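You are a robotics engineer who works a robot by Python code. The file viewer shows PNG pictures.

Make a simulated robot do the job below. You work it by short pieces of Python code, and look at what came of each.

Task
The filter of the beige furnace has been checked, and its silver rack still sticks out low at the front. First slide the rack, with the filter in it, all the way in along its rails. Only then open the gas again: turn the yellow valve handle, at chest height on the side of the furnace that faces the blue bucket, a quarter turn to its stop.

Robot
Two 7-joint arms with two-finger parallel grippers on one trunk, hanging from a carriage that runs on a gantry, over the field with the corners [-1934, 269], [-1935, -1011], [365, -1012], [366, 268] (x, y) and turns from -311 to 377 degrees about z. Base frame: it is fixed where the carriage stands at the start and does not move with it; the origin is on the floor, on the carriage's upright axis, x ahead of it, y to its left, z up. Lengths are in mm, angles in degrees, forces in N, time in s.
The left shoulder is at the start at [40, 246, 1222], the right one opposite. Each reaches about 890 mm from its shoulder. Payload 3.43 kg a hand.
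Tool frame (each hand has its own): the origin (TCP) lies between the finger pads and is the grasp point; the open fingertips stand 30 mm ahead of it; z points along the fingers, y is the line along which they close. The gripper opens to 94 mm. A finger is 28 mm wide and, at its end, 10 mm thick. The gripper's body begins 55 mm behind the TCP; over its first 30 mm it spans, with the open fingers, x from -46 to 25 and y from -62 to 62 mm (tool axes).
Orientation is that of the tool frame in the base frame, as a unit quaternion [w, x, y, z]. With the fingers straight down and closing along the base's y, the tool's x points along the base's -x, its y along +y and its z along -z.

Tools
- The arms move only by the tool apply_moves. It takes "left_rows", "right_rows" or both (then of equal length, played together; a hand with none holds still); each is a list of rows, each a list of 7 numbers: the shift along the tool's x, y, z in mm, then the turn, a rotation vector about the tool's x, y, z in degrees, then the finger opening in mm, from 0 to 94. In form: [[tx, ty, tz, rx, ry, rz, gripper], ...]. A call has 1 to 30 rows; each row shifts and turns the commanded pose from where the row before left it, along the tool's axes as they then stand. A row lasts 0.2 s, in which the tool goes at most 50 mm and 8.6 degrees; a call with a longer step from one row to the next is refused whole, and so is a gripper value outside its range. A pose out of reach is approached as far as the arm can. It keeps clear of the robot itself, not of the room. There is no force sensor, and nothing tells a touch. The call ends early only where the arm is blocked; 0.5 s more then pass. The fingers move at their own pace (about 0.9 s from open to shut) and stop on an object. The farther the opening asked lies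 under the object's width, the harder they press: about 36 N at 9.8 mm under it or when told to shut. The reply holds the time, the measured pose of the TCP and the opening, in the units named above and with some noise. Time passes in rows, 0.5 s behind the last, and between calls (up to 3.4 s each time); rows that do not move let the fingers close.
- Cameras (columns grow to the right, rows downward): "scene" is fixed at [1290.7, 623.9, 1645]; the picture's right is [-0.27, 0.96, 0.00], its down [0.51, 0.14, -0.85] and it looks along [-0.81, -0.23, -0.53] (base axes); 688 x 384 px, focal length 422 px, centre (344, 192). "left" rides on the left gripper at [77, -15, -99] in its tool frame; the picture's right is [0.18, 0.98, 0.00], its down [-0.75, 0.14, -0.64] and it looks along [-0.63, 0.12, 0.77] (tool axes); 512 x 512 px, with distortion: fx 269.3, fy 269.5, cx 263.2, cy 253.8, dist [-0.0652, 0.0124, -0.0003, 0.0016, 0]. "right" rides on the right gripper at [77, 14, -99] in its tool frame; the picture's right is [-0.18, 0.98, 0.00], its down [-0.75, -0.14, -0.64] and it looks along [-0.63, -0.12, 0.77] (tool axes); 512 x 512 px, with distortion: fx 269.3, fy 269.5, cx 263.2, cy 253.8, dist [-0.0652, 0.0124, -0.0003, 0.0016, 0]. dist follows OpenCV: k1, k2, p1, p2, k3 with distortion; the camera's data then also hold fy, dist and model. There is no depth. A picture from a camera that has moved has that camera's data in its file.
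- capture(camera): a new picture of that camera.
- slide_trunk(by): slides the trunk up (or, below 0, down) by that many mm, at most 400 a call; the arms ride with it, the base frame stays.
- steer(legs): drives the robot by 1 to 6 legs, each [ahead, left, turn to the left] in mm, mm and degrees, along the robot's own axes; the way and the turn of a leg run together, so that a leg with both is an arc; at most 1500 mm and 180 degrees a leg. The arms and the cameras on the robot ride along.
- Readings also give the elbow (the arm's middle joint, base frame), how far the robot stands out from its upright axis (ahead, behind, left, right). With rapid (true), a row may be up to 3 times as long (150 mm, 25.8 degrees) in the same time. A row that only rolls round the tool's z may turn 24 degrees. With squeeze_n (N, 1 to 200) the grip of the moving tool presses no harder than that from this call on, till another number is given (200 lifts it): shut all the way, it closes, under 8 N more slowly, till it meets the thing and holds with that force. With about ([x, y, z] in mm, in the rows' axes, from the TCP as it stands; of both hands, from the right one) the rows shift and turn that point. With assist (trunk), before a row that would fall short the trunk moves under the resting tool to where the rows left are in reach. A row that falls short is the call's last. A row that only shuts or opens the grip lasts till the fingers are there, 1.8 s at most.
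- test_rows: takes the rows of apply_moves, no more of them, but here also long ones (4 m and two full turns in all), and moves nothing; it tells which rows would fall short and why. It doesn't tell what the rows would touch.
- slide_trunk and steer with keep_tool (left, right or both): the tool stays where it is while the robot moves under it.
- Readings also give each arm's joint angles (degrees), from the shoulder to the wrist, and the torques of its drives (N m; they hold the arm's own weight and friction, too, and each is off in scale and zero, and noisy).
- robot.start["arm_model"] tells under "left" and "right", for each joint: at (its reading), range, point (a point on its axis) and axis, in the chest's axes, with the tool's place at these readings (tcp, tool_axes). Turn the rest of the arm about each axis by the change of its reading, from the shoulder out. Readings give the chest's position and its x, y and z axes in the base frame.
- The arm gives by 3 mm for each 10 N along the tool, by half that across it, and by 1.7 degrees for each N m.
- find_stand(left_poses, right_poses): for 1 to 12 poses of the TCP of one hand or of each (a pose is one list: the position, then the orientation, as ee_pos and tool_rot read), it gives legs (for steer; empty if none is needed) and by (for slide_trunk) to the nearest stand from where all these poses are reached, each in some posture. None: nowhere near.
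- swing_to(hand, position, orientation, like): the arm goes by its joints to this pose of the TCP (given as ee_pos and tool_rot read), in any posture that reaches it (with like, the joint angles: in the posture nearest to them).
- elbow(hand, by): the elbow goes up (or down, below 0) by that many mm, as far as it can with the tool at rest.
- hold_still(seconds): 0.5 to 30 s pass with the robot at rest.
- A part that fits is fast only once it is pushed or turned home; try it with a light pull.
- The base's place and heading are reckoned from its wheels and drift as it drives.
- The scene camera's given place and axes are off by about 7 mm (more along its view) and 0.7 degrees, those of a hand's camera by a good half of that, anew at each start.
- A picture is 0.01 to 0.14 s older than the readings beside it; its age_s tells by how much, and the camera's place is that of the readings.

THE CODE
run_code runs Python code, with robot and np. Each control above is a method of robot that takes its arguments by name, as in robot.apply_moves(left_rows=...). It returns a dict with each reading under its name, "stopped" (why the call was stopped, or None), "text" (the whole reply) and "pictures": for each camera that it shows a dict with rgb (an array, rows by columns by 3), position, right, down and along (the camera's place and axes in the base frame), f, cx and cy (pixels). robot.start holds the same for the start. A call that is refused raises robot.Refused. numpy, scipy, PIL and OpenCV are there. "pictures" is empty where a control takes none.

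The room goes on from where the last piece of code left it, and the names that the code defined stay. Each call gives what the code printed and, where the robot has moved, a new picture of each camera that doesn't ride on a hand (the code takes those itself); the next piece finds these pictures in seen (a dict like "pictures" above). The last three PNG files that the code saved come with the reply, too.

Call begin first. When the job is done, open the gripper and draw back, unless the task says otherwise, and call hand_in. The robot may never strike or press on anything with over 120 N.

Request:
begin()

```text
The code runs in /workdir/runs/start0.
time: 0.0
left_ee_pos: [217.1, 234.9, 1399.9]
left_tool_rot: [0.001, 0.0, 1.0, -0.001]
left_width: 93.7
left_joint angles: [15.8, 146.0, 19.9, 113.7, 79.2, 114.8, -70.9]
left_joint torques: [3.5, 5.54, 3.39, -6.76, -0.05, 0.03, -0.01]
left_elbow: [-6.5, 428.6, 1505.6]
right_ee_pos: [392.3, 17.5, 1402.3]
right_tool_rot: [0.0, 0.0, 1.0, 0.0]
right_width: 94.2
right_joint angles: [155.5, -0.8, -137.2, 66.9, 75.6, 106.3, -64.7]
right_joint torques: [11.96, 7.15, 1.36, -3.67, 0.02, 0.08, 0.17]
right_elbow: [203.5, -219.9, 1521.7]
trunk travel left (down, up): [-375.0, 406.0]
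robot x, y, heading: [1.5, -1.2, -0.4]
stands out: [478.0, 94.0, 507.0, 316.0]
chest position: [-0.5, -0.5, 1222.2]
chest axes: [[1.0, 0.0, 0.0], [0.0, 1.0, 0.0], [0.0, 0.0, 1.0]]
at 0 s; pictures: scene
```

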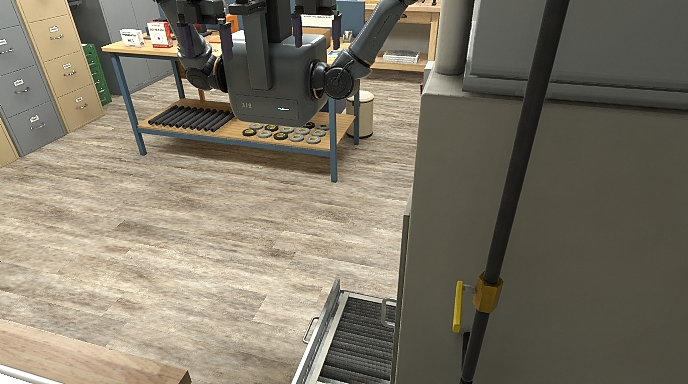

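```python
import numpy as np, cv2, json
from PIL import Image
s=robot.start
for k,v in s.items():
    if k=='pictures':
        for c,p in v.items(): print(c,{a:(b if a!='rgb' else b.shape) for a,b in p.items()})
    else: print(k,v)
def save(p,name,scale=1):
    im=Image.fromarray(np.asarray(p['rgb']).astype(np.uint8))
    if scale!=1: im=im.resize((int(im.width*scale),int(im.height*scale)),Image.LANCZOS)
    im.save(name)
save(s['pictures']['scene'],'s.png',2)
for c in ['left','right']:
    r=robot.capture(camera=c)
    print(r['text'])
    p=r['pictures'][c]; print({a:(b if a!='rgb' else b.shape) for a,b in p.items()})
    save(p,c+'.png',1.5)
```

```text
stopped None
text time: 0.0
left_ee_pos: [217.1, 234.9, 1399.9]
left_tool_rot: [0.001, 0.0, 1.0, -0.001]
left_width: 93.7
left_joint angles: [15.8, 146.0, 19.9, 113.7, 79.2, 114.8, -70.9]
left_joint torques: [3.5, 5.54, 3.39, -6.76, -0.05, 0.03, -0.01]
left_elbow: [-6.5, 428.6, 1505.6]
right_ee_pos: [392.3, 17.5, 1402.3]
right_tool_rot: [0.0, 0.0, 1.0, 0.0]
right_width: 94.2
right_joint angles: [155.5, -0.8, -137.2, 66.9, 75.6, 106.3, -64.7]
right_joint torques: [11.96, 7.15, 1.36, -3.67, 0.02, 0.08, 0.17]
right_elbow: [203.5, -219.9, 1521.7]
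trunk travel left (down, up): [-375.0, 406.0]
robot x, y, heading: [1.5, -1.2, -0.4]
stands out: [478.0, 94.0, 507.0, 316.0]
chest position: [-0.5, -0.5, 1222.2]
chest axes: [[1.0, 0.0, 0.0], [0.0, 1.0, 0.0], [0.0, 0.0, 1.0]]
time 0.0
left_ee_pos [217.1, 234.9, 1399.9]
left_tool_rot [0.001, 0.0, 1.0, -0.001]
left_width 93.7
left_joint angles [15.8, 146.0, 19.9, 113.7, 79.2, 114.8, -70.9]
left_joint torques [3.5, 5.54, 3.39, -6.76, -0.05, 0.03, -0.01]
left_elbow [-6.5, 428.6, 1505.6]
right_ee_pos [392.3, 17.5, 1402.3]
right_tool_rot [0.0, 0.0, 1.0, 0.0]
right_width 94.2
right_joint angles [155.5, -0.8, -137.2, 66.9, 75.6, 106.3, -64.7]
right_joint torques [11.96, 7.15, 1.36, -3.67, 0.02, 0.08, 0.17]
right_elbow [203.5, -219.9, 1521.7]
trunk travel left (down, up) [-375.0, 406.0]
robot x, y, heading [1.5, -1.2, -0.4]
stands out [478.0, 94.0, 507.0, 316.0]
chest position [-0.5, -0.5, 1222.2]
chest axes [[1.0, 0.0, 0.0], [0.0, 1.0, 0.0], [0.0, 0.0, 1.0]]
scene {'position': array([1290.7,  623.9, 1645. ]), 'right': array([-0.2707,  0.9627,  0.    ]), 'down': array([ 0.5133,  0.1444, -0.846 ]), 'along': array([-0.8144, -0.229 , -0.5332]), 'f': 422.4, 'cx': 344.0, 'cy': 192.0, 'age_s': 0.024, 'rgb': (384, 688, 3)}
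right {'position': array([ 314. ,   32.9, 1500.9]), 'right': array([1.852e-01, 9.827e-01, 9.000e-04]), 'down': array([ 0.7533, -0.1425,  0.642 ]), 'along': array([ 0.631 , -0.1183, -0.7666]), 'f': 269.3, 'cx': 263.2, 'cy': 253.8, 'fy': 269.5, 'dist': array([-0.0652,  0.0124, -0.0003,  0.0016,  0.    ]), 'model': 'radial', 'age_s': 0.029, 'rgb': (512, 512, 3)}
left {'position': array([ 140.8,  220.7, 1499.9]), 'right': array([-0.1843,  0.9829, -0.0014]), 'down': array([0.7526, 0.1421, 0.643 ]), 'along': array([ 0.6322,  0.1175, -0.7659]), 'f': 269.3, 'cx': 263.2, 'cy': 253.8, 'fy': 269.5, 'dist': array([-0.0652,  0.0124, -0.0003,  0.0016,  0.    ]), 'model': 'radial', 'age_s': 0.025, 'rgb': (512, 512, 3)}
arm_model {'left': {'at': [15.83, 146.01, 19.85, 113.74, 79.17, 114.83, -70.86], 'range': [[-66.0, 170.0], [-23.0, 147.0], [-147.0, 147.0], [2.0, 144.0], [-84.0, 84.0], [-115.0, 115.0], [-172.0, 172.0]], 'point': [[40.0, 173.2, 0.0], [40.0, 246.2, 0.0], [17.0, 303.0, 81.1], [-10.0, 426.8, 284.0], [241.1, 302.6, 335.3], [217.8, 235.6, 368.2], [217.9, 235.5, 313.2]], 'axis': [[0.0, -1.0, 0.0], [0.9621, 0.0, 0.2729], [0.2262, -0.559, -0.7977], [0.4702, 0.7799, -0.4131], [-0.1363, -0.3983, -0.9071], [0.9448, -0.3277, 0.0019], [-0.0014, 0.0018, 1.0]], 'slides': [False, False, False, False, False, False, False], 'tcp': [218.1, 235.3, 178.2], 'tool_axes': [[-1.0, -0.0001, -0.0014], [-0.0001, 1.0, -0.0018], [0.0014, -0.0018, -1.0]]}, 'right': {'at': [155.54, -0.76, -137.21, 66.89, 75.6, 106.33, -64.67], 'range': [[-66.0, 170.0], [-23.0, 147.0], [-147.0, 147.0], [2.0, 144.0], [-84.0, 84.0], [-115.0, 115.0], [-172.0, 172.0]], 'point': [[40.0, -173.2, 0.0], [40.0, -246.2, 0.0], [82.1, -244.8, 92.5], [201.0, -220.4, 298.6], [423.7, -50.1, 348.5], [391.6, 17.7, 370.5], [391.6, 17.7,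 315.5]], 'axis': [[0.0, -1.0, 0.0], [0.9103, 0.0, -0.414], [0.414, 0.0133, 0.9102], [-0.6224, 0.7338, 0.2724], [0.1201, -0.2543, 0.9596], [-0.9039, -0.4277, -0.0002], [0.0002, 0.0001, -1.0]], 'slides': [False, False, False, False, False, False, False], 'tcp': [391.7, 17.7, 180.5], 'tool_axes': [[-1.0, 0.0002, -0.0002], [0.0002, 1.0, 0.0001], [0.0002, 0.0001, -1.0]]}}
taken
{'position': array([ 140.8,  220.7, 1499.9]), 'right': array([-0.1843,  0.9829, -0.0014]), 'down': array([0.7526, 0.1421, 0.643 ]), 'along': array([ 0.6322,  0.1175, -0.7659]), 'f': 269.3, 'cx': 263.2, 'cy': 253.8, 'fy': 269.5, 'dist': array([-0.0652,  0.0124, -0.0003,  0.0016,  0.    ]), 'model': 'radial', 'age_s': 0.025, 'rgb': (512, 512, 3)}
taken
{'position': array([ 314. ,   32.9, 1500.9]), 'right': array([1.852e-01, 9.827e-01, 9.000e-04]), 'down': array([ 0.7533, -0.1425,  0.642 ]), 'along': array([ 0.631 , -0.1183, -0.7666]), 'f': 269.3, 'cx': 263.2, 'cy': 253.8, 'fy': 269.5, 'dist': array([-0.0652,  0.0124, -0.0003,  0.0016,  0.    ]), 'model': 'radial', 'age_s': 0.029, 'rgb': (512, 512, 3)}
at 0 s; pictures: s.png, left.png, right.png
```

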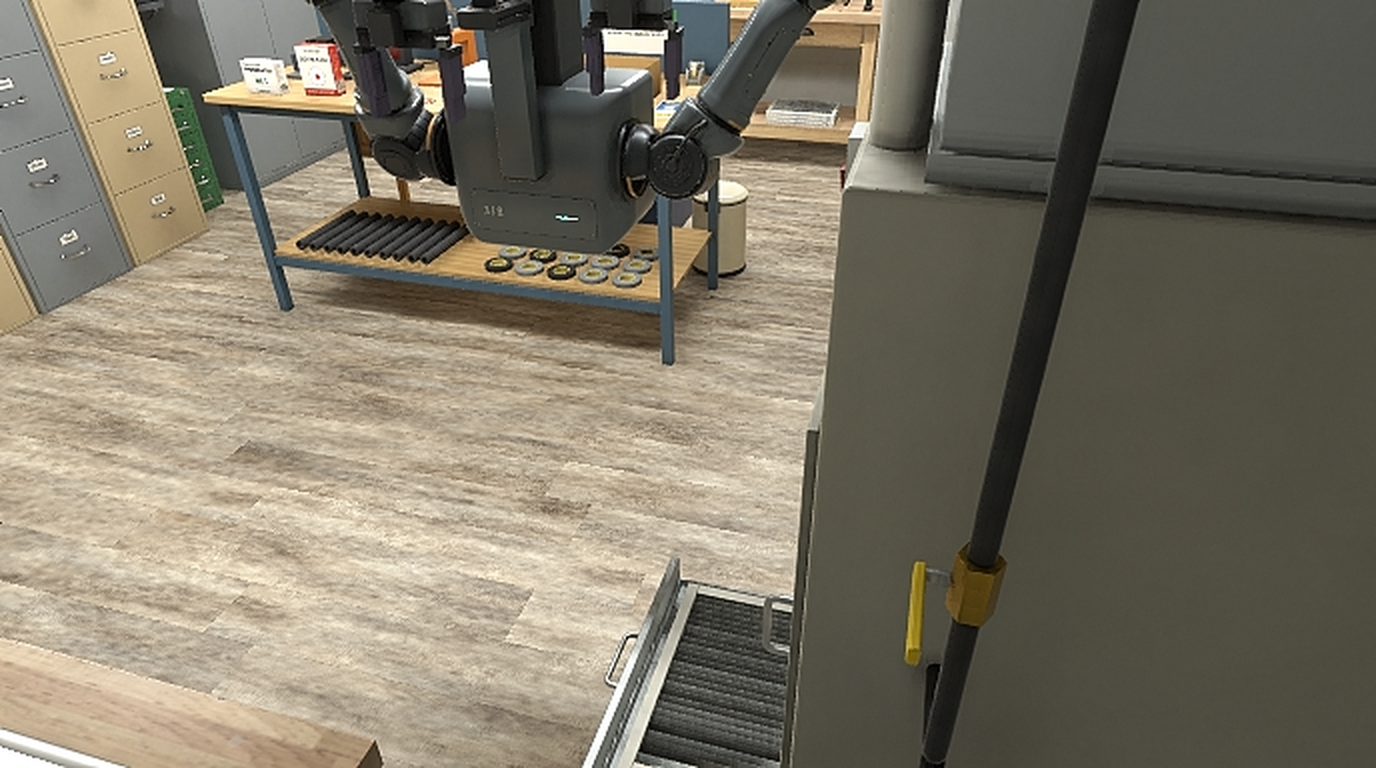

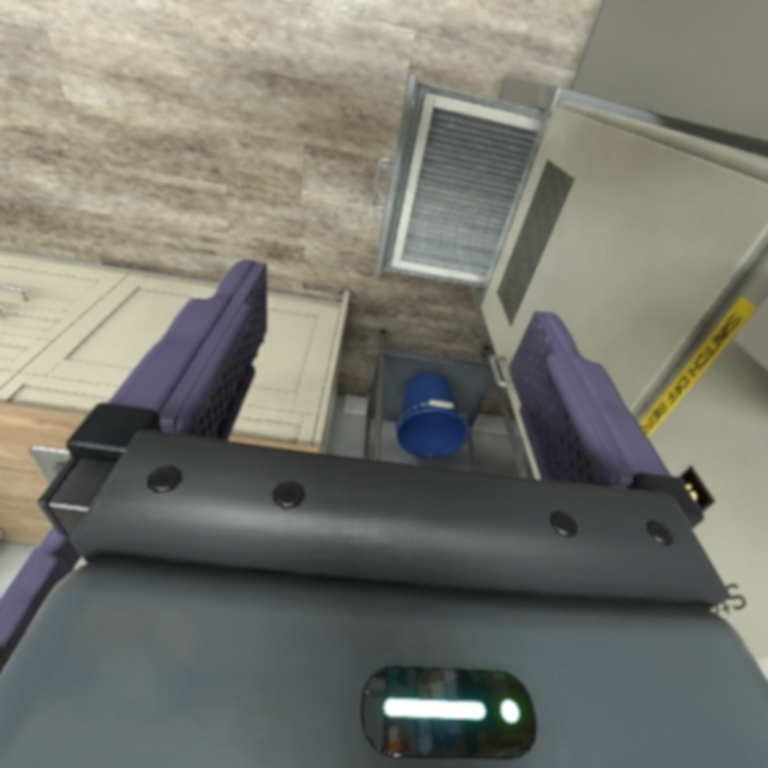

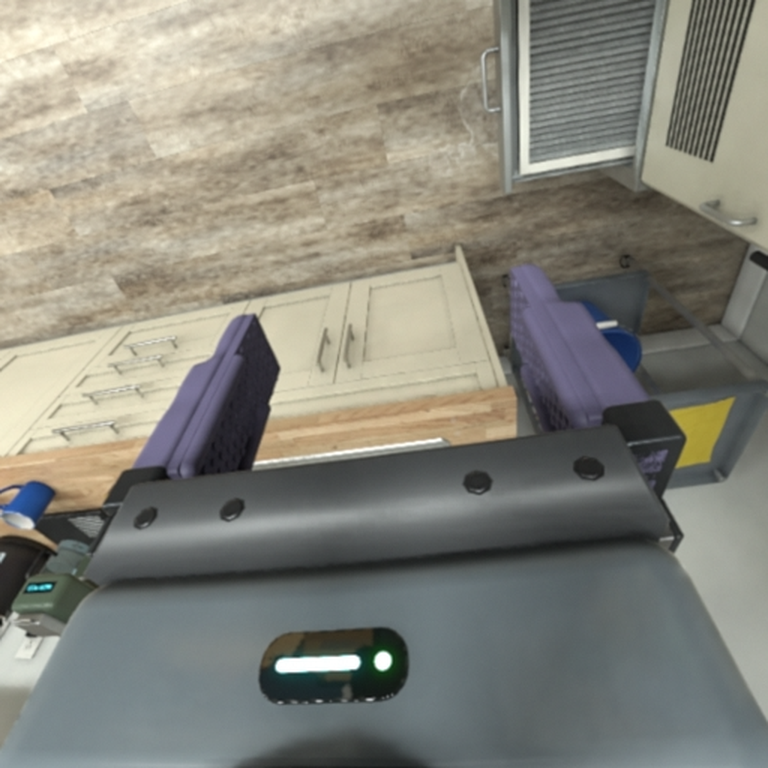

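```python
from scipy.spatial.transform import Rotation as Rot
def ray(p,u,v):
    if 'dist' in p and p.get('dist') is not None:
        K=np.array([[p['f'],0,p['cx']],[0,p.get('fy',p['f']),p['cy']],[0,0,1]])
        x,y=cv2.undistortPoints(np.array([[[u,v]]],float),K,np.array(p['dist']))[0,0]
    else:
        x,y=(u-p['cx'])/p['f'],(v-p['cy'])/p['f']
    d=np.array(p['right'])*x+np.array(p['down'])*y+np.array(p['along'])
    return np.array(p['position'],float),d/np.linalg.norm(d)
def proj(p,X):
    X=np.atleast_2d(np.array(X,float))-np.array(p['position'])
    c=np.stack([X@p['right'],X@p['down'],X@p['along']],1)
    K=np.array([[p['f'],0,p['cx']],[0,p.get('fy',p['f']),p['cy']],[0,0,1]])
    d=np.array(p['dist']) if p.get('dist') is not None else np.zeros(5)
    return cv2.projectPoints(c,np.zeros(3),np.zeros(3),K,d)[0][:,0]
def tri(*obs):
    A=np.zeros((3,3));b=np.zeros(3);rs=[]
    for p,u,v in obs:
        o,d=ray(p,u,v);M=np.eye(3)-np.outer(d,d);A+=M;b+=M@o;rs.append((o,M))
    X=np.linalg.solve(A,b)
    return X.round(1),[round(float(np.linalg.norm(M@(X-o))),1) for o,M in rs]
def onplane(p,u,v,ax,val):
    o,d=ray(p,u,v);return (o+d*(val-o[ax])/d[ax]).round(1)
S0=s['pictures']['scene'];L0=robot.capture(camera='left')['pictures']['left'];R0=robot.capture(camera='right')['pictures']['right']
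k=1.5
print('rack plate -x top',tri((S0,677/2,560/2),(L0,413/k,75/k)))
print('rack plate +x top',tri((R0,508/k,193/k),(L0,378/k,277/k)))
print('handle -x',tri((S0,627/2,636/2),(L0,381/k,160/k),(R0,484/k,52/k)))
print('handle +x',tri((S0,608/2,682/2),(L0,376/k,204/k),(R0,486/k,109/k)))
print('filter corner',tri((L0,392/k,270/k),(R0,520/k,175/k)))
print('furn base',tri((L0,480/k,292/k),(R0,642/k,183/k)))
print('door handle',tri((S0,768/2,645/2),(L0,503/k,385/k),(R0,745/k,223/k)))
for y in (400,450,500,550): print(y,onplane(S0,845/2,190/2,1,y),onplane(S0,916/2,563/2,1,y),onplane(S0,975/2,585/2,1,y))
def crop(p,box,name,scale=4):
    im=Image.fromarray(np.asarray(p['rgb']).astype(np.uint8)).crop(box)
    im.resize((int(im.width*scale),int(im.height*scale)),Image.BICUBIC).save(name)
crop(S0,(420,250,540,384),'a.png',7)
crop(S0,(280,260,420,384),'b.png',7)
```

```text
rack plate -x top (array([163.8, 272.5, 504.9]), [12.4, 12.4])
rack plate +x top (array([641. , 262.2, 446.6]), [5.1, 5.1])
handle -x (array([338. , 226.2, 468. ]), [17.4, 5.1, 14.0])
handle +x (array([439.4, 227.5, 467.4]), [17.7, 4.1, 17.3])
filter corner (array([603. , 292.3, 460.9]), [9.9, 9.9])
furn base (array([648.2, 570. , 458.2]), [18.0, 18.0])
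door handle (array([621.9, 536.9, 872.9]), [6.4, 5.4, 10.0])
400 [-1352.    400.    733.5] [4129.6  400.  4242.4] [2616.8  400.  2887. ]
450 [-761.8  450.   937. ] [3495.6  450.  3662.3] [2320.7  450.  2609.6]
500 [-171.7  500.  1140.6] [2861.6  500.  3082.3] [2024.5  500.  2332.3]
550 [ 418.5  550.  1344.1] [2227.7  550.  2502.3] [1728.4  550.  2054.9]
at 0 s; pictures: a.png, b.png
```

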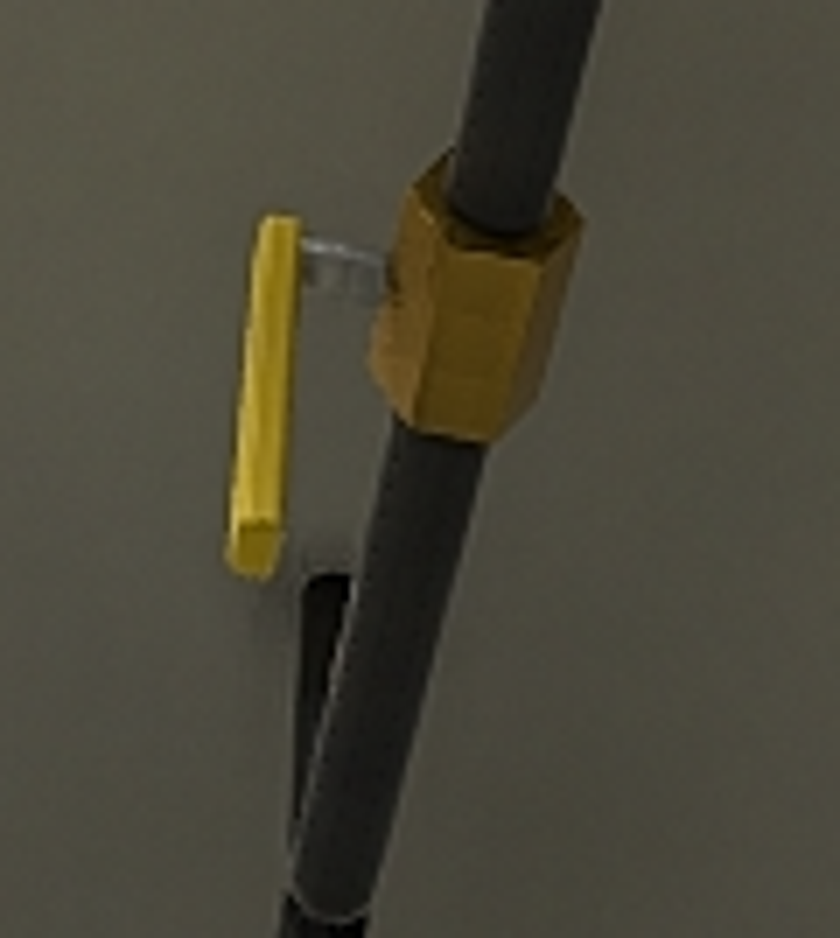

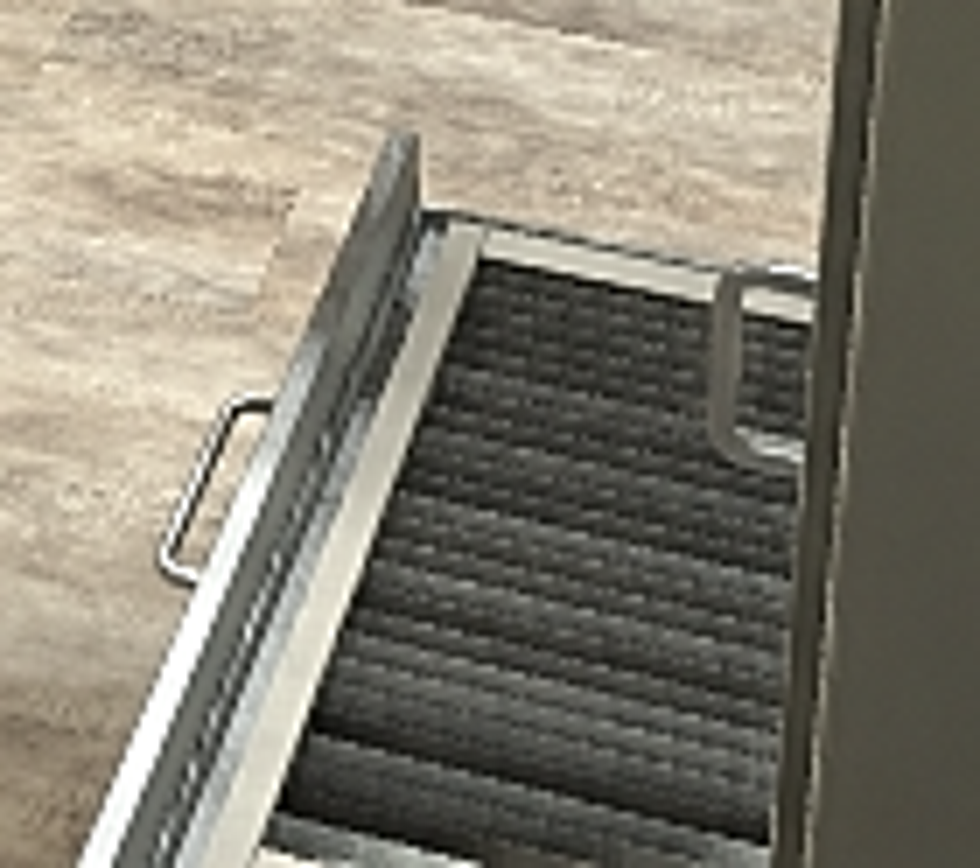

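```python
print('counter corner',tri((S0,378/2,740/2),(R0,515/k,388/k)))
print('cab foot',tri((L0,347/k,291/k),(R0,459/k,246/k)))
print('bucket',tri((L0,440/k,403/k),(R0,606/k,325/k)))
def show(r):
    print(r['text'])
r=robot.steer(legs=[[0,-400,0],[0,0,90]])
show(r)
for c in ['left','right']:
    p=robot.capture(camera=c)['pictures'][c]; save(p,c+'.png',1.5)
    globals()[c[0].upper()+'1']=p
```

```text
counter corner (array([872.1, 177.2, 894.2]), [6.8, 6.8])
cab foot (array([937.3, 167.4,   5.9]), [3.4, 3.4])
bucket (array([1096.9,  564.8,  428.7]), [1.4, 1.4])
time: 6.2
left_ee_pos: [-233.7, -182.6, 1400.3]
left_tool_rot: [0.001, -0.705, 0.709, 0.0]
left_width: 93.7
left_joint angles: [15.8, 146.0, 19.8, 113.7, 79.2, 114.8, -70.8]
left_joint torques: [3.72, 6.02, 3.5, -6.71, -0.14, 0.07, -0.06]
left_elbow: [-427.2, -409.4, 1504.4]
right_ee_pos: [-15.6, -9.5, 1402.2]
right_tool_rot: [0.0, -0.706, 0.709, 0.0]
right_width: 94.2
right_joint angles: [155.5, -0.8, -137.2, 66.9, 75.6, 106.4, -64.7]
right_joint torques: [12.29, 6.73, 1.0, -4.0, 0.08, 0.0, 0.24]
right_elbow: [222.3, -201.4, 1521.5]
trunk travel left (down, up): [-375.0, 406.0]
robot x, y, heading: [-4.3, -403.4, 89.6]
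stands out: [478.0, 94.0, 508.0, 315.0]
chest position: [-0.8, -402.1, 1221.9]
chest axes: [[0.0053, 1.0, 0.0], [-1.0, 0.0053, 0.0001], [0.0001, 0.0, 1.0]]
at 6 s; pictures: scene, left.png, right.png
```

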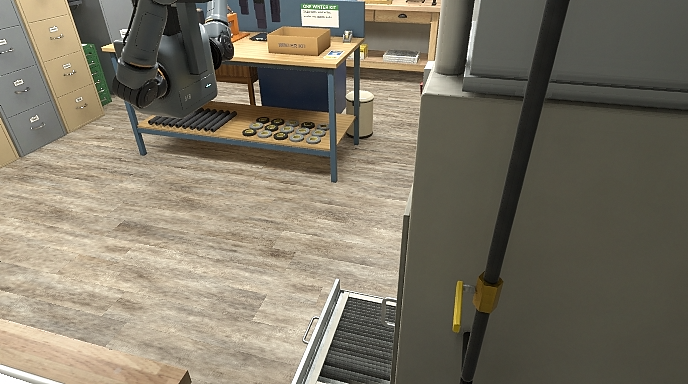

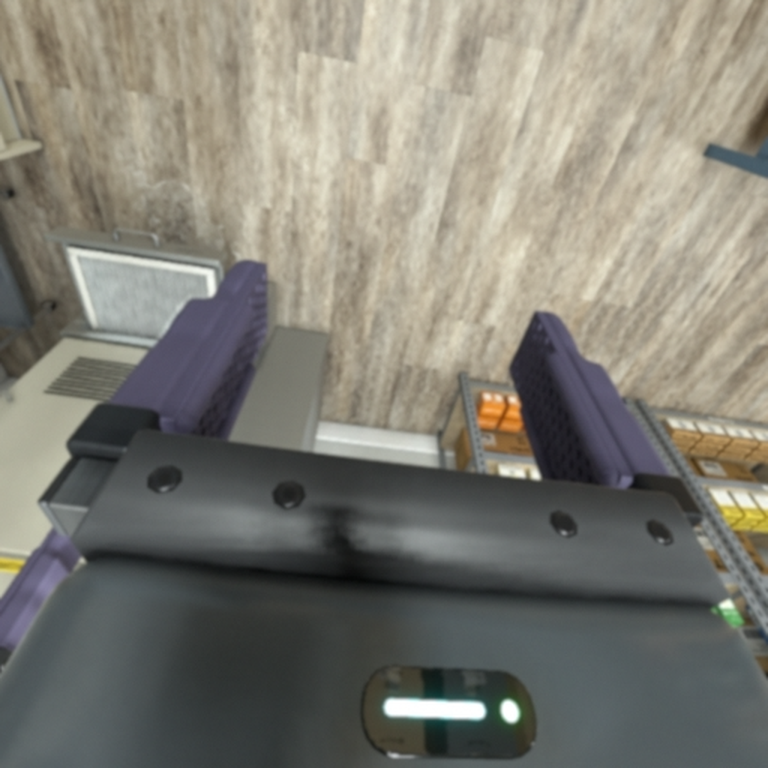

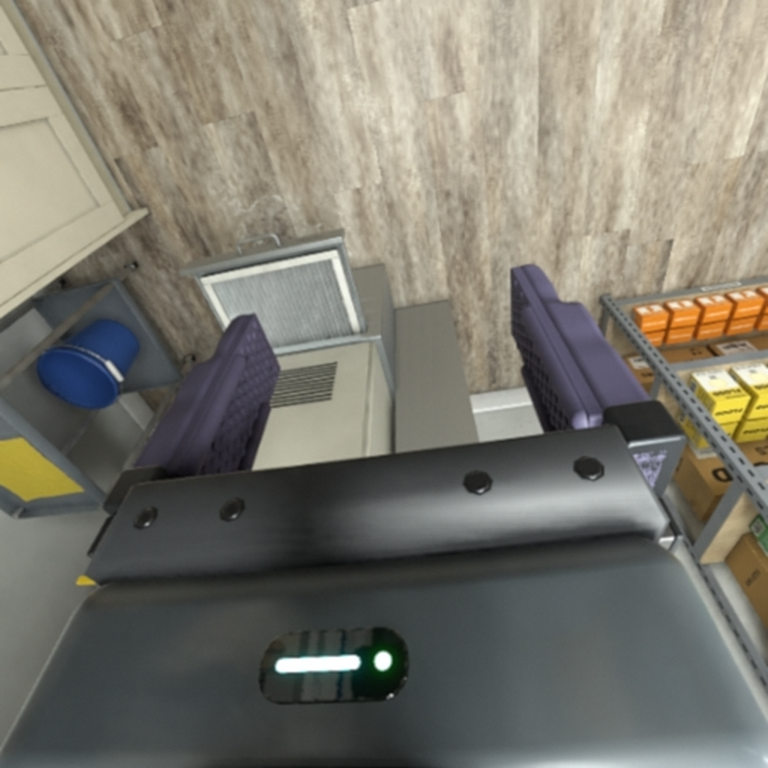

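```python
from scipy.optimize import least_squares
AM=s['arm_model']
def fk(h,q):
    m=AM[h];R=np.eye(3);t=np.zeros(3);pts=[]
    for i in range(7):
        p=np.array(m['point'][i]);a=np.array(m['axis'][i]);a=a/np.linalg.norm(a)
        pts.append(R@p+t)
        Ri=Rot.from_rotvec(a*np.radians(q[i]-m['at'][i])).as_matrix()
        t=R@(p-Ri@p)+t;R=R@Ri
    return R@np.array(m['tcp'])+t,R@np.array(m['tool_axes']).T,np.array(pts)
def q2R(q): return Rot.from_quat([q[1],q[2],q[3],q[0]]).as_matrix()
def R2q(R):
    x,y,z,w=Rot.from_matrix(R).as_quat();return [float(w),float(x),float(y),float(z)]
def mkR(z,x):
    z=np.array(z,float);z/=np.linalg.norm(z);x=np.array(x,float);x-=z*(x@z);x/=np.linalg.norm(x)
    return np.stack([x,np.cross(z,x),z],1)
last=r
def chest(r): return np.array(r['chest position']),np.array(r['chest axes']).T
def ik(h,P,R,C,A,q0=None,n=25,seed=0):
    lo,hi=np.array(AM[h]['range']).T
    Pc=A.T@(np.array(P)-C);Rc=A.T@R
    def f(q,w):
        p,Rr,_=fk(h,q)
        return np.r_[p-Pc,Rot.from_matrix(Rc.T@Rr).as_rotvec()*300,w*((q-(lo+hi)/2)/(hi-lo)*2)**3]
    rg=np.random.default_rng(seed);out=[]
    for i in range(n if q0 is None else 1):
        x0=rg.uniform(lo+5,hi-5) if q0 is None else np.clip(q0,lo+.1,hi-.1)
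        a=least_squares(f,x0,bounds=(lo,hi),args=(2,),max_nfev=80)
        e=np.linalg.norm(a.fun[:6])
        if e<2 and not any(np.abs(a.x-o[0]).max()<15 for o in out):
            out.append((a.x.round(0),round(float(np.minimum(a.x-lo,hi-a.x).min()),0),(A@fk(h,a.x)[2][3]+C).round(0)))
    return sorted(out,key=lambda o:-o[1])
print(fk('right',np.zeros(7)))
C,A=chest(r)
print(A@fk('right',r['right_joint angles'])[0]+C)
A90=np.array([[0,-1,0],[1,0,0],[0,0,1.]])
Rf=mkR([0,1,0],[0,0,1])
for P,R,Cc in [([500,150,1300],Rf,[200,-400,1222]),([390,200,467],mkR([0,1,-.5],[0,0,1]),[140,-150,860]),([390,520,467],mkR([0,1,-.5],[0,0,1]),[140,-100,860]),([390,200,467],mkR([0,1,-.3],[1,0,0]),[140,-150,860]),([390,200,467],mkR([0,1,-.3],[-1,0,0]),[140,-150,860]),([800,570,1100],Rf,[350,0,1300])]:
    print(P)
    for o in ik('right',P,R,np.array(Cc),A90,n=10): print('  ',o)
```

```text
(array([  40.03550094, -246.12946142, -889.9839777 ]), array([[-1.00000002e+00,  3.96950743e-05,  1.86239715e-04],
       [ 3.96898106e-05,  1.00000002e+00,  7.91508555e-05],
       [-1.86256577e-04,  7.91182497e-05, -1.00000000e+00]]), array([[  40.        , -173.2       ,    0.        ],
       [  40.        , -246.2       ,    0.        ],
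       [  39.97880501, -246.14815515, -101.63964218],
       [  71.22477422, -246.17696118, -338.77561284],
       [  39.93248252, -246.11033212, -621.80949427],
       [  39.92684619, -246.11871631, -699.98397795],
       [  39.93735642, -246.12665849, -754.98397637]]))
[ -16.45112244  -10.22502783 1401.95671491]
[500, 150, 1300]
   (array([ 72.,  74., -46., 133., -42., -52., -67.]), 11.0, array([ 765., -243., 1207.]))
   (array([-19., 113.,  33., 133., -23., -48., -52.]), 11.0, array([ 752., -288., 1353.]))
   (array([ 46., -21.,  10., 132.,  58., -80., 101.]), 2.0, array([ 327., -110., 1024.]))
   (array([  53.,  -23.,   43.,  130.,  -82.,  -80., -145.]), 0.0, array([ 333.,  -90., 1048.]))
[390, 200, 467]
   (array([ -21.,   53.,  -50.,  131.,   56.,  -30., -160.]), 12.0, array([ 641., -172.,  644.]))
   (array([ 161.,  126.,  128.,  131.,   57.,  -31., -160.]), 9.0, array([ 644., -165.,  645.]))
   (array([-42., -23.,  16., 132., -23., -25., 172.]), 0.0, array([ 262., -299.,  606.]))
[390, 520, 467]
   (array([  43.,   49.,  -81.,   96.,   18.,  -44., -109.]), 48.0, array([623., 112., 686.]))
   (array([  24.,   43.,  -53.,   96.,   15.,  -41., -126.]), 46.0, array([598.,  65., 625.]))
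   (array([  4., -12.,  11.,  96.,  -5., -36., 167.]), 5.0, array([324.,  -6., 530.]))
[390, 200, 467]
   (array([-27.,  47., -44., 127.,  54., -15., -72.]), 17.0, array([ 619., -204.,  630.]))
[390, 200, 467]
   (array([-29.,  45., -41., 127.,  52., -15., 108.]), 17.0, array([ 612., -214.,  628.]))
[800, 570, 1100]
   (array([  20.,   81.,  -55.,  110.,   37.,  -20., -110.]), 34.0, array([ 927.,   83., 1235.]))
   (array([ -10.,   70.,  -14.,  111.,   24.,  -16., -119.]), 33.0, array([ 911.,   48., 1172.]))
   (array([  -1.,   77.,  -29.,  111.,   31.,  -18., -114.]), 33.0, array([ 923.,   66., 1207.]))
   (array([ 48., -20.,  90., 104., -84., -48., 172.]), 0.0, array([ 512.,  286., 1080.]))
at 6 s; pictures: none, as the robot has not moved
```

```python
P=[350,180,1250];R=mkR([0,1,0],[0,0,1])
C,A=chest(r)
sol=ik('right',P,R,C,A,n=12)
for o in sol: print(o)
r=robot.swing_to(hand='right',position=P,orientation=R2q(R),like=[float(a) for a in sol[0][0]])
show(r)
def cap(c='right',name=None,scale=1.5):
    p=robot.capture(camera=c)['pictures'][c]; save(p,name or c+'.png',scale); return p
R2=cap()
```

```text
(array([  26.,   58.,   -3.,  126.,  -28.,  -47., -102.]), 18.0, array([ 534., -258., 1074.]))
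(array([ 43.,  77., -31., 127., -16., -44., -90.]), 17.0, array([ 573., -283., 1173.]))
(array([-20., 110.,  17., 127.,   3., -43., -72.]), 17.0, array([ 561., -294., 1330.]))
time: 13.0
left_ee_pos: [-233.5, -182.4, 1400.3]
left_tool_rot: [0.001, -0.705, 0.709, 0.0]
left_width: 93.7
left_joint angles: [15.8, 146.1, 19.7, 113.8, 79.7, 114.8, -70.5]
left_joint torques: [3.78, 4.97, 3.44, -6.74, 0.0, 0.03, 0.0]
left_elbow: [-426.1, -408.4, 1506.6]
right_ee_pos: [350.3, 180.2, 1250.7]
right_tool_rot: [0.501, -0.499, -0.499, -0.501]
right_width: 94.2
right_joint angles: [-20.9, 109.0, 18.1, 127.1, 2.8, -43.4, -73.9]
right_joint torques: [10.17, 12.48, 7.17, 0.32, 1.45, -0.06, 0.13]
right_elbow: [564.0, -293.0, 1325.5]
trunk travel left (down, up): [-375.0, 406.0]
robot x, y, heading: [-4.3, -403.3, 89.6]
stands out: [613.0, 94.0, 507.0, 645.0]
chest position: [-0.8, -400.7, 1223.4]
chest axes: [[0.0059, 1.0, 0.0], [-1.0, 0.0059, 0.0], [0.0, 0.0, 1.0]]
at 13 s; pictures: scene, right.png
```

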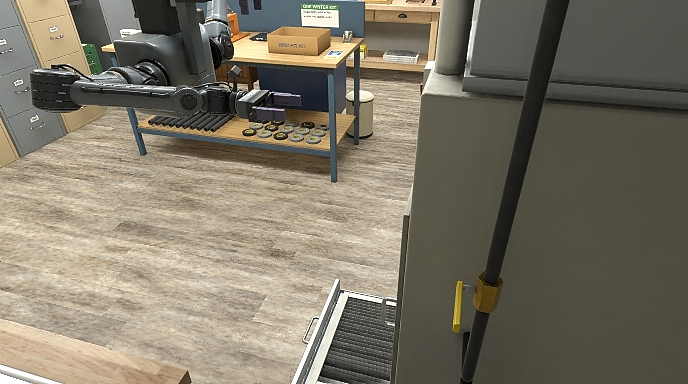

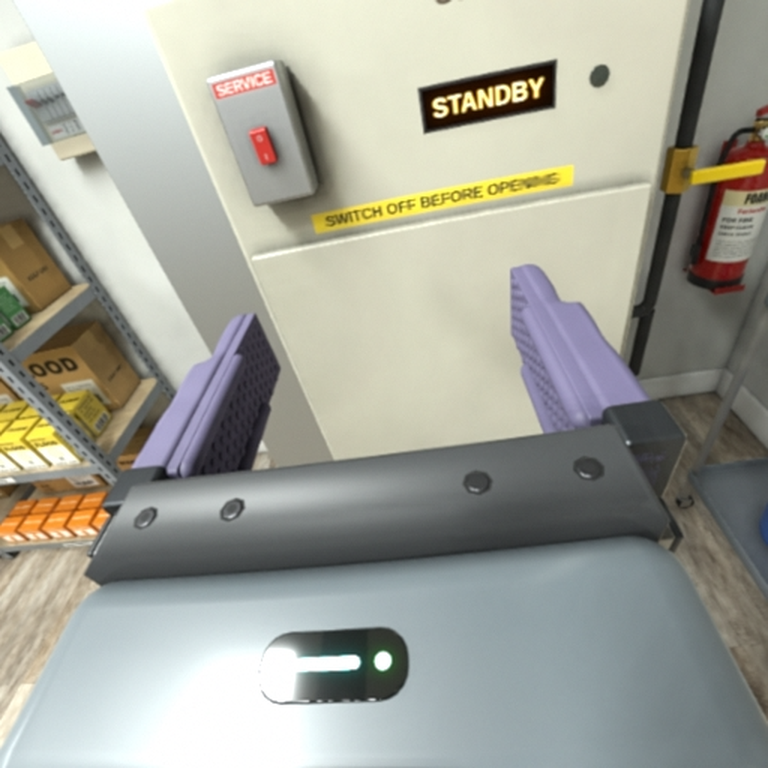

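```python
print('valve body',tri((S0,975/2,590/2),(R2,680/k,170/k)))
print('valve tip',tri((S0,912/2,657/2),(R2,764/k,166/k)))
def pose(r,h='right'): return np.array(r[h+'_ee_pos'],float),q2R(r[h+'_tool_rot'])
def rows_for(P0,R0,targets,g,step=25,rstep=6):
    rows=[];Pc=P0.copy();Rc=R0.copy()
    for P,R in targets:
        P=np.array(P,float);R=Rc if R is None else R
        rv=Rot.from_matrix(Rc.T@R).as_rotvec()
        n=max(1,int(np.ceil(max(np.linalg.norm(P-Pc)/step,np.degrees(np.linalg.norm(rv))/rstep))))
        d=(P-Pc)/n
        for i in range(n):
            rows.append([*map(float,Rc.T@d),*map(float,np.degrees(rv/n)),float(g)])
            Rc=Rc@Rot.from_rotvec(rv/n).as_matrix();Pc=Pc+d
    return rows
def brief(r,h='right'):
    print('t',r['time'],'stop',r['stopped'],'pos',r[h+'_ee_pos'],'rot',r[h+'_tool_rot'],'w',r[h+'_width'],'\n   q',r[h+'_joint angles'],'tau',r[h+'_joint torques'],'elb',r[h+'_elbow'],'chest',r['chest position'])
def move(P,R=None,g=94,step=25,rstep=6,h='right',test=False,**kw):
    global r
    P0,R0=pose(r,h);rows=rows_for(P0,R0,[(P,R)],g,step,rstep)
    if test:
        print(robot.test_rows(**{h+'_rows':rows})['text']);return
    for i in range(0,len(rows),30):
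        r=robot.apply_moves(**{h+'_rows':rows[i:i+30]},**kw)
        if r['stopped']: print(r['text']);break
    brief(r,h)
r=robot.steer(legs=[[100,-140,0]]);brief(r)
r=robot.slide_trunk(by=-340);brief(r)
Rp=lambda a: mkR([0,np.cos(np.radians(a)),-np.sin(np.radians(a))],[0,0,1])
move([390,170,720],Rp(30),test=True)
```

```text
valve body (array([ 748.1,  715.2, 1128. ]), [2.9, 2.9])
valve tip (array([ 834.5,  668.2, 1130.4]), [3.2, 3.2])
t 14.8 stop None pos [490.6, 277.4, 1250.8] rot [-0.5, 0.5, 0.5, 0.5] w 94.2 
   q [-20.9, 109.1, 18.1, 127.0, 2.8, -43.3, -73.8] tau [9.75, 13.68, 7.43, 0.24, 1.32, -0.09, 0.26] elb [700.6, -199.2, 1323.7] chest [139.3, -302.7, 1222.2]
t 19.6 stop None pos [492.3, 277.4, 912.2] rot [-0.5, 0.5, 0.499, 0.501] w 94.2 
   q [-21.0, 109.0, 18.4, 127.0, 2.5, -43.3, -73.7] tau [9.27, 13.15, 7.22, 0.55, 1.44, -0.23, 0.13] elb [701.5, -197.3, 984.9] chest [139.4, -302.4, 882.7]
every row is in reach
at 20 s; pictures: scene
```

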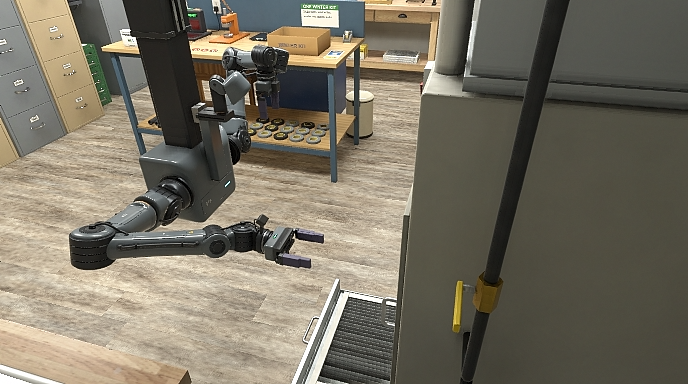

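```python
move([390,200,700],Rp(25));R3=cap(name='a.png')
move([390,140,560],Rp(10));R4=cap(name='b.png')
```

```text
t 22.0 stop None pos [388.5, 200.4, 698.5] rot [-0.382, 0.595, 0.595, 0.382] w 94.2 
   q [-48.4, 129.1, 26.8, 137.8, -15.5, -61.5, -41.9] tau [12.42, 5.08, 5.15, 1.73, 0.73, -0.51, 0.26] elb [641.0, -78.9, 1011.8] chest [139.1, -302.3, 882.7]
t 23.4 stop None pos [389.1, 178.4, 649.0] rot [-0.407, 0.578, 0.581, 0.402] w 94.2 
   q [-66.0, 146.7, 3.7, 135.0, 75.4, -68.3, -101.8] tau [13.46, 1.71, 2.06, 3.29, 1.03, 0.37, 0.23] elb [572.3, 6.8, 968.0] chest [138.1, -303.1, 884.0]
at 23 s; pictures: scene, a.png, b.png
```

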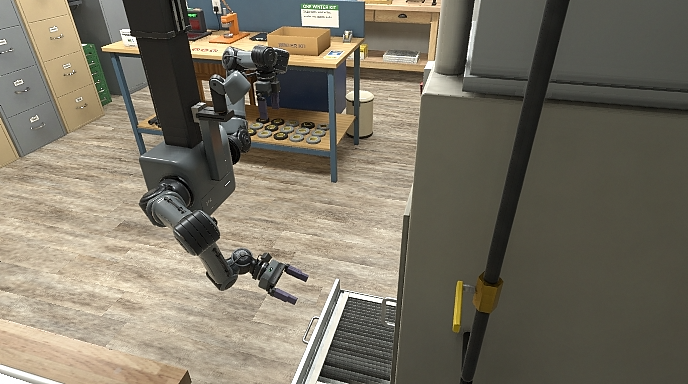

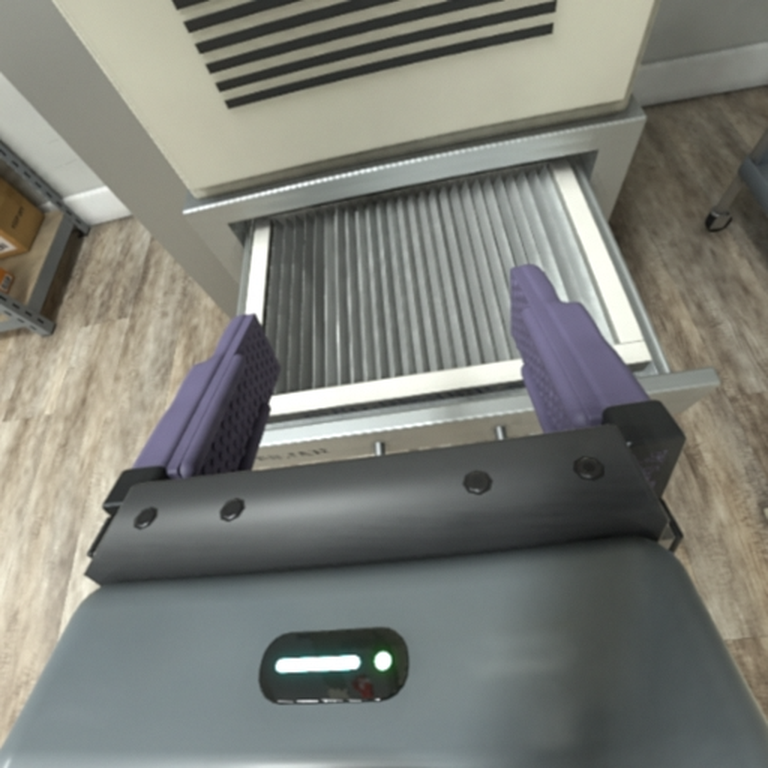

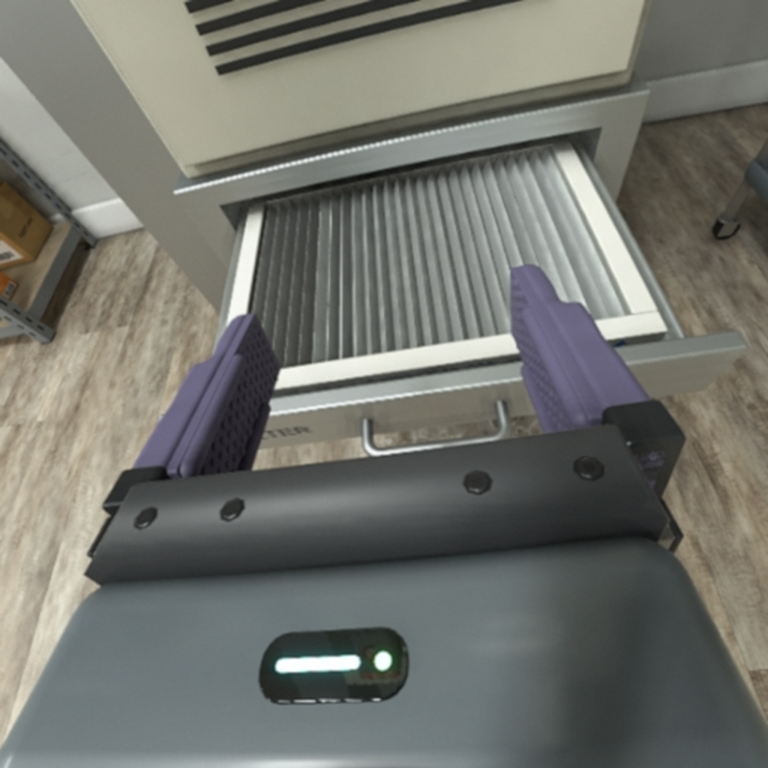

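```python
print('post L',tri((R3,380/k,446/k),(R4,367/k,421/k),(S0,637/2,635/2)))
print('post R',tri((R3,500/k,430/k),(R4,501/k,404/k)))
print('bar L',tri((R4,369/k,450/k),(S0,627/2,637/2),(R0,484/k,52/k)))
print('bar R',tri((R4,502/k,434/k),(S0,608/2,682/2),(R0,486/k,109/k)))
print('plate R top',tri((R3,718/k,381/k),(R4,745/k,344/k),(R0,506/k,193/k)))
print('frame R top',tri((R3,645/k,116/k),(R4,649/k,90/k),(R0,642/k,186/k)))
print('frame L top',tri((R3,184/k,212/k),(R4,175/k,192/k),(L0,556/k,92/k)))
C,A=chest(r)
for P,R in [([390,150,700],Rp(10)),([390,150,600],Rp(10)),([390,170,470],Rp(10)),([390,170,470],mkR([0,1,-.15],[-1,0,0])),([390,170,470],mkR([0,1,-.15],[1,0,0]))]:
    print(P)
    for o in ik('right',P,R,C,A,n=10): print('  ',o)
```

```text
post L (array([335.7, 251.8, 469.4]), [6.6, 5.7, 12.3])
post R (array([446.1, 249.5, 463.3]), [0.4, 0.4])
bar L (array([335.7, 227.1, 459.8]), [3.1, 16.0, 14.3])
bar R (array([438.3, 226.1, 463.7]), [3.7, 18.6, 15.9])
plate R top (array([617.8, 251.4, 494. ]), [4.2, 4.7, 8.8])
frame R top (array([654.2, 552.5, 516.5]), [2.3, 0.9, 2.9])
frame L top (array([133.2, 546.2, 519.5]), [2.6, 4.1, 6.7])
[390, 150, 700]
   (array([   1.,   55.,  -43.,  144.,   54.,  -47., -165.]), 0.0, array([ 651., -241.,  674.]))
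[390, 150, 600]
   (array([  -9.,   49.,  -43.,  131.,   50.,  -30., -161.]), 11.0, array([ 628., -280.,  647.]))
   (array([ 170.,  132.,  139.,  131.,   48.,  -30., -161.]), 0.0, array([ 624., -285.,  643.]))
   (array([-24., -23.,  16., 132., -23., -26., 172.]), 0.0, array([ 259., -367.,  584.]))
[390, 170, 470]
   (array([   3.,   46.,  -61.,  106.,   54.,  -19., -147.]), 25.0, array([ 609., -239.,  629.]))
   (array([ 170.,  142.,  139.,  108.,   42.,  -13., -154.]), 0.0, array([ 575., -292.,  604.]))
   (array([-23., -13.,  12., 109., -15.,  -7., 172.]), 0.0, array([ 317., -364.,  566.]))
[390, 170, 470]
   (array([-18.,  28., -27., 108.,  30.,  -7., 109.]), 36.0, array([ 528., -333.,  583.]))
   (array([  77.,  -20.,  147.,  102.,   76., -110., -132.]), 0.0, array([285.,  45., 786.]))
   (array([  77.,   21., -147.,  102.,  -80., -111.,  -45.]), 0.0, array([492.,  42., 783.]))
[390, 170, 470]
   (array([-11.,  36., -39., 107.,  41., -11., -65.]), 37.0, array([ 569., -297.,  600.]))
at 23 s; pictures: none, as the robot has not moved
```

```python
move([390,210,710],Rp(20))
r=robot.elbow(hand='right',by=-350);print(r['text'])
```

```text
t 24.7 stop None pos [390.1, 211.3, 710.0] rot [-0.404, 0.58, 0.577, 0.409] w 94.2 
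   q [-52.9, 124.2, 27.0, 136.7, 2.8, -64.6, -62.7] tau [11.45, 4.99, 5.39, 2.12, 0.97, -0.23, 0.15] elb [660.0, -89.3, 983.6] chest [138.5, -303.1, 884.6]
time: 25.9
left_ee_pos: [-94.9, -82.6, 1059.6]
left_tool_rot: [0.001, -0.704, 0.71, 0.001]
left_width: 93.7
left_joint angles: [15.9, 146.2, 19.6, 113.9, 79.8, 114.7, -70.5]
left_joint torques: [3.31, 5.93, 3.63, -6.9, -0.12, 0.01, -0.06]
left_elbow: [-286.0, -308.9, 1166.3]
right_ee_pos: [390.5, 211.3, 709.5]
right_tool_rot: [-0.403, 0.58, 0.577, 0.409]
right_width: 94.2
right_joint angles: [-65.8, 114.8, 42.7, 136.8, 1.0, -64.4, -73.2]
right_joint torques: [11.67, 4.17, 5.99, 2.99, 1.19, -0.07, 0.13]
right_elbow: [683.9, -109.7, 929.3]
right hand out of reach, approached as far as the arm can: row 1
trunk travel left (down, up): [-36.0, 745.0]
robot x, y, heading: [142.7, -301.3, 89.8]
stands out: [549.0, 94.0, 507.0, 623.0]
chest position: [138.4, -303.9, 883.4]
chest axes: [[0.0083, 1.0, 0.0001], [-1.0, 0.0083, 0.0], [0.0, -0.0001, 1.0]]
at 26 s; pictures: scene
```

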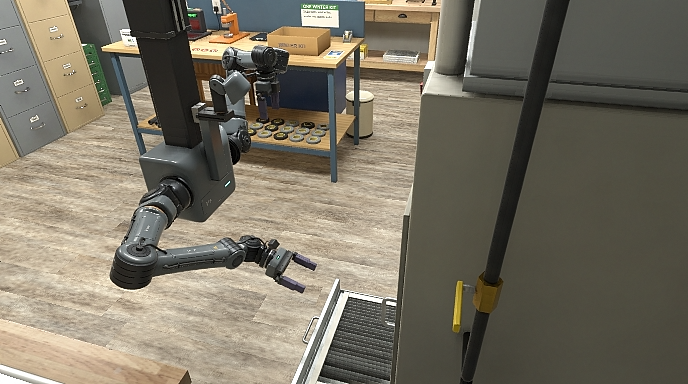

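```python
r=robot.steer(legs=[[-200,0,0]]);brief(r)
C,A=chest(r)
P=[390,20,620];R=Rp(10)
sol=ik('right',P,R,C,A,n=10)
for o in sol: print(o)
q0=np.array(r['right_joint angles']);q1=sol[0][0]
for t in np.linspace(0,1,6):
    p,_,pts=fk('right',q0+(q1-q0)*t);print((A@p+C).round(),(A@pts[3]+C).round())
```

```text
t 27.9 stop None pos [389.3, 5.7, 709.7] rot [-0.402, 0.581, 0.577, 0.409] w 94.2 
   q [-65.8, 114.8, 42.6, 136.8, 1.1, -64.4, -73.3] tau [11.23, 3.87, 6.19, 2.88, 1.17, -0.28, 0.16] elb [685.9, -313.7, 927.0] chest [135.7, -506.5, 882.7]
(array([  28.,   58.,  -72.,  123.,   52.,  -42., -143.]), 21.0, array([ 656., -368.,  708.]))
(array([   7.,   50.,  -45.,  124.,   41.,  -38., -151.]), 20.0, array([ 628., -421.,  652.]))
(array([-11., -17.,  13., 125., -16., -33., 172.]), 0.0, array([ 290., -499.,  557.]))
[389.   7. 709.] [ 682. -315.  928.]
[501.   7. 708.] [ 710. -387.  922.]
[564.  -8. 685.] [ 721. -440.  877.]
[562. -13. 647.] [ 715. -456.  811.]
[495.   2. 619.] [ 691. -429.  746.]
[386.  20. 619.] [ 655. -367.  706.]
at 28 s; pictures: scene
```

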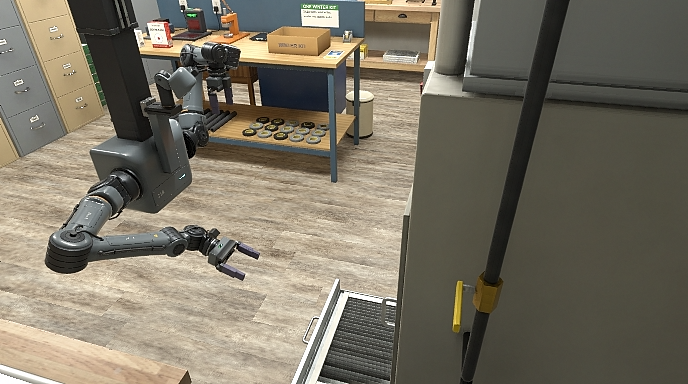

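```python
e=[onplane(R0,u/k,v/k,2,894) for u,v in [(515,388),(280,420),(0,457)]];print(e)
if min(a[0] for a in e)>840:
    r=robot.swing_to(hand='right',position=P,orientation=R2q(R),like=[7,50,-45,124,41,-38,-151]);brief(r)
    move([390,100,500],Rp(5));R5=cap(name='a.png')
```

```text
[array([877. , 171.9, 894. ]), array([ 875.8, -323.7,  894. ]), array([  874.6, -1081.6,   894. ])]
t 31.2 stop None pos [389.4, 20.3, 620.4] rot [-0.455, 0.54, 0.542, 0.456] w 94.2 
   q [6.1, 49.1, -44.4, 123.8, 41.0, -37.5, -151.7] tau [7.54, 8.43, 5.07, 8.06, 0.64, 0.98, 0.23] elb [623.9, -420.5, 649.8] chest [136.5, -506.0, 884.6]
t 32.9 stop None pos [388.9, 99.3, 498.4] rot [-0.477, 0.523, 0.521, 0.477] w 94.2 
   q [13.0, 34.7, -48.7, 90.7, 37.8, -15.2, -144.2] tau [10.29, 5.57, 4.02, 7.64, 1.0, 0.95, 0.21] elb [555.7, -382.8, 601.9] chest [136.1, -505.5, 884.6]
at 33 s; pictures: scene, a.png
```

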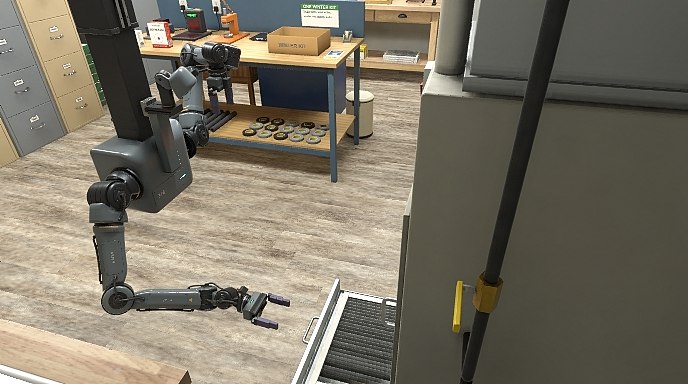

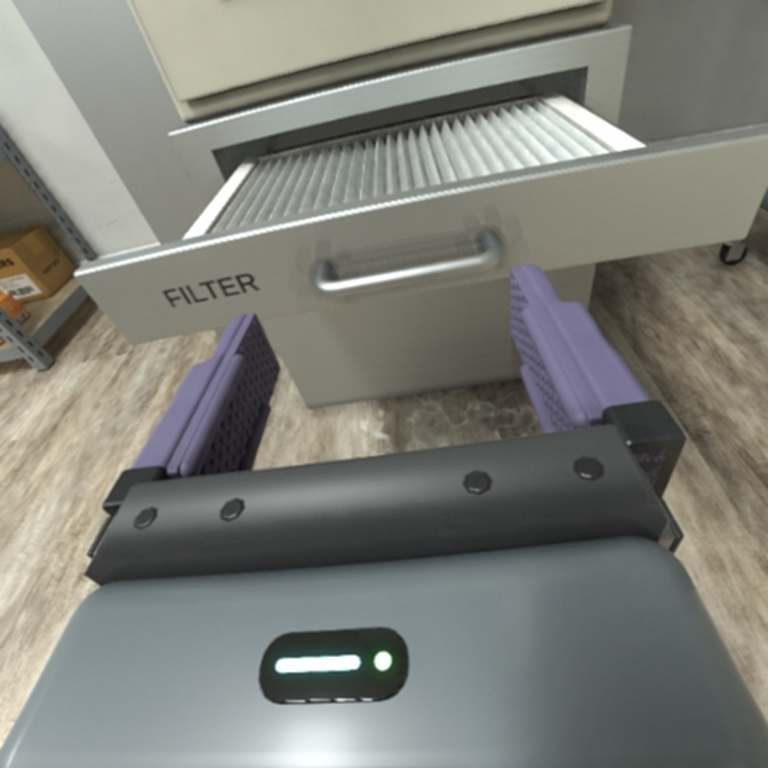

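```python
print('post L',tri((R3,380/k,446/k),(R4,367/k,421/k),(R5,324/k,268/k)))
print('post R',tri((R3,500/k,430/k),(R4,501/k,404/k),(R5,484/k,238/k)))
print('bar L',tri((R4,371/k,451/k),(R5,325/k,285/k)))
print('bar R',tri((R4,500/k,436/k),(R5,494/k,257/k)))
print('frame R top',tri((R3,645/k,116/k),(R4,649/k,90/k),(R5,631/k,28/k)))
print('frame L top',tri((R3,184/k,212/k),(R4,175/k,192/k),(R5,169/k,134/k)))
r=robot.steer(legs=[[250,0,0]],keep_tool='right');brief(r)
r=robot.slide_trunk(by=-25,keep_tool='right');brief(r)
Rg=mkR([0,1,-.09],[1,0,0])
move([390,130,470],Rg,test=True)
```

```text
post L (array([336.9, 252.5, 454.9]), [1.4, 1.4, 1.1])
post R (array([445.6, 252.5, 455.5]), [1.9, 1.2, 2.9])
bar L (array([339.8, 226.8, 456.5]), [0.1, 0.1])
bar R (array([442.4, 226.1, 455.8]), [1.5, 1.5])
frame R top (array([659.2, 559.2, 512. ]), [1.4, 0.4, 1.0])
frame L top (array([122.2, 555.9, 511.4]), [1.1, 0.2, 1.2])
t 38.5 stop None pos [392.2, 97.3, 498.5] rot [-0.476, 0.524, 0.52, 0.478] w 94.2 
   q [-17.9, 48.3, -57.1, 119.9, 65.1, -3.8, -158.2] tau [1.35, 7.42, 0.99, 8.2, 0.62, 1.01, 0.2] elb [622.3, -281.3, 648.1] chest [140.3, -255.0, 883.8]
t 39.7 stop None pos [392.3, 96.9, 498.5] rot [-0.475, 0.525, 0.521, 0.477] w 94.2 
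   q [-18.3, 50.2, -56.8, 124.6, 65.8, -5.7, -160.7] tau [1.54, 7.1, 1.1, 8.28, 0.52, 1.08, 0.25] elb [627.8, -283.2, 627.0] chest [140.0, -255.3, 860.7]
every row is in reach
at 40 s; pictures: scene
```

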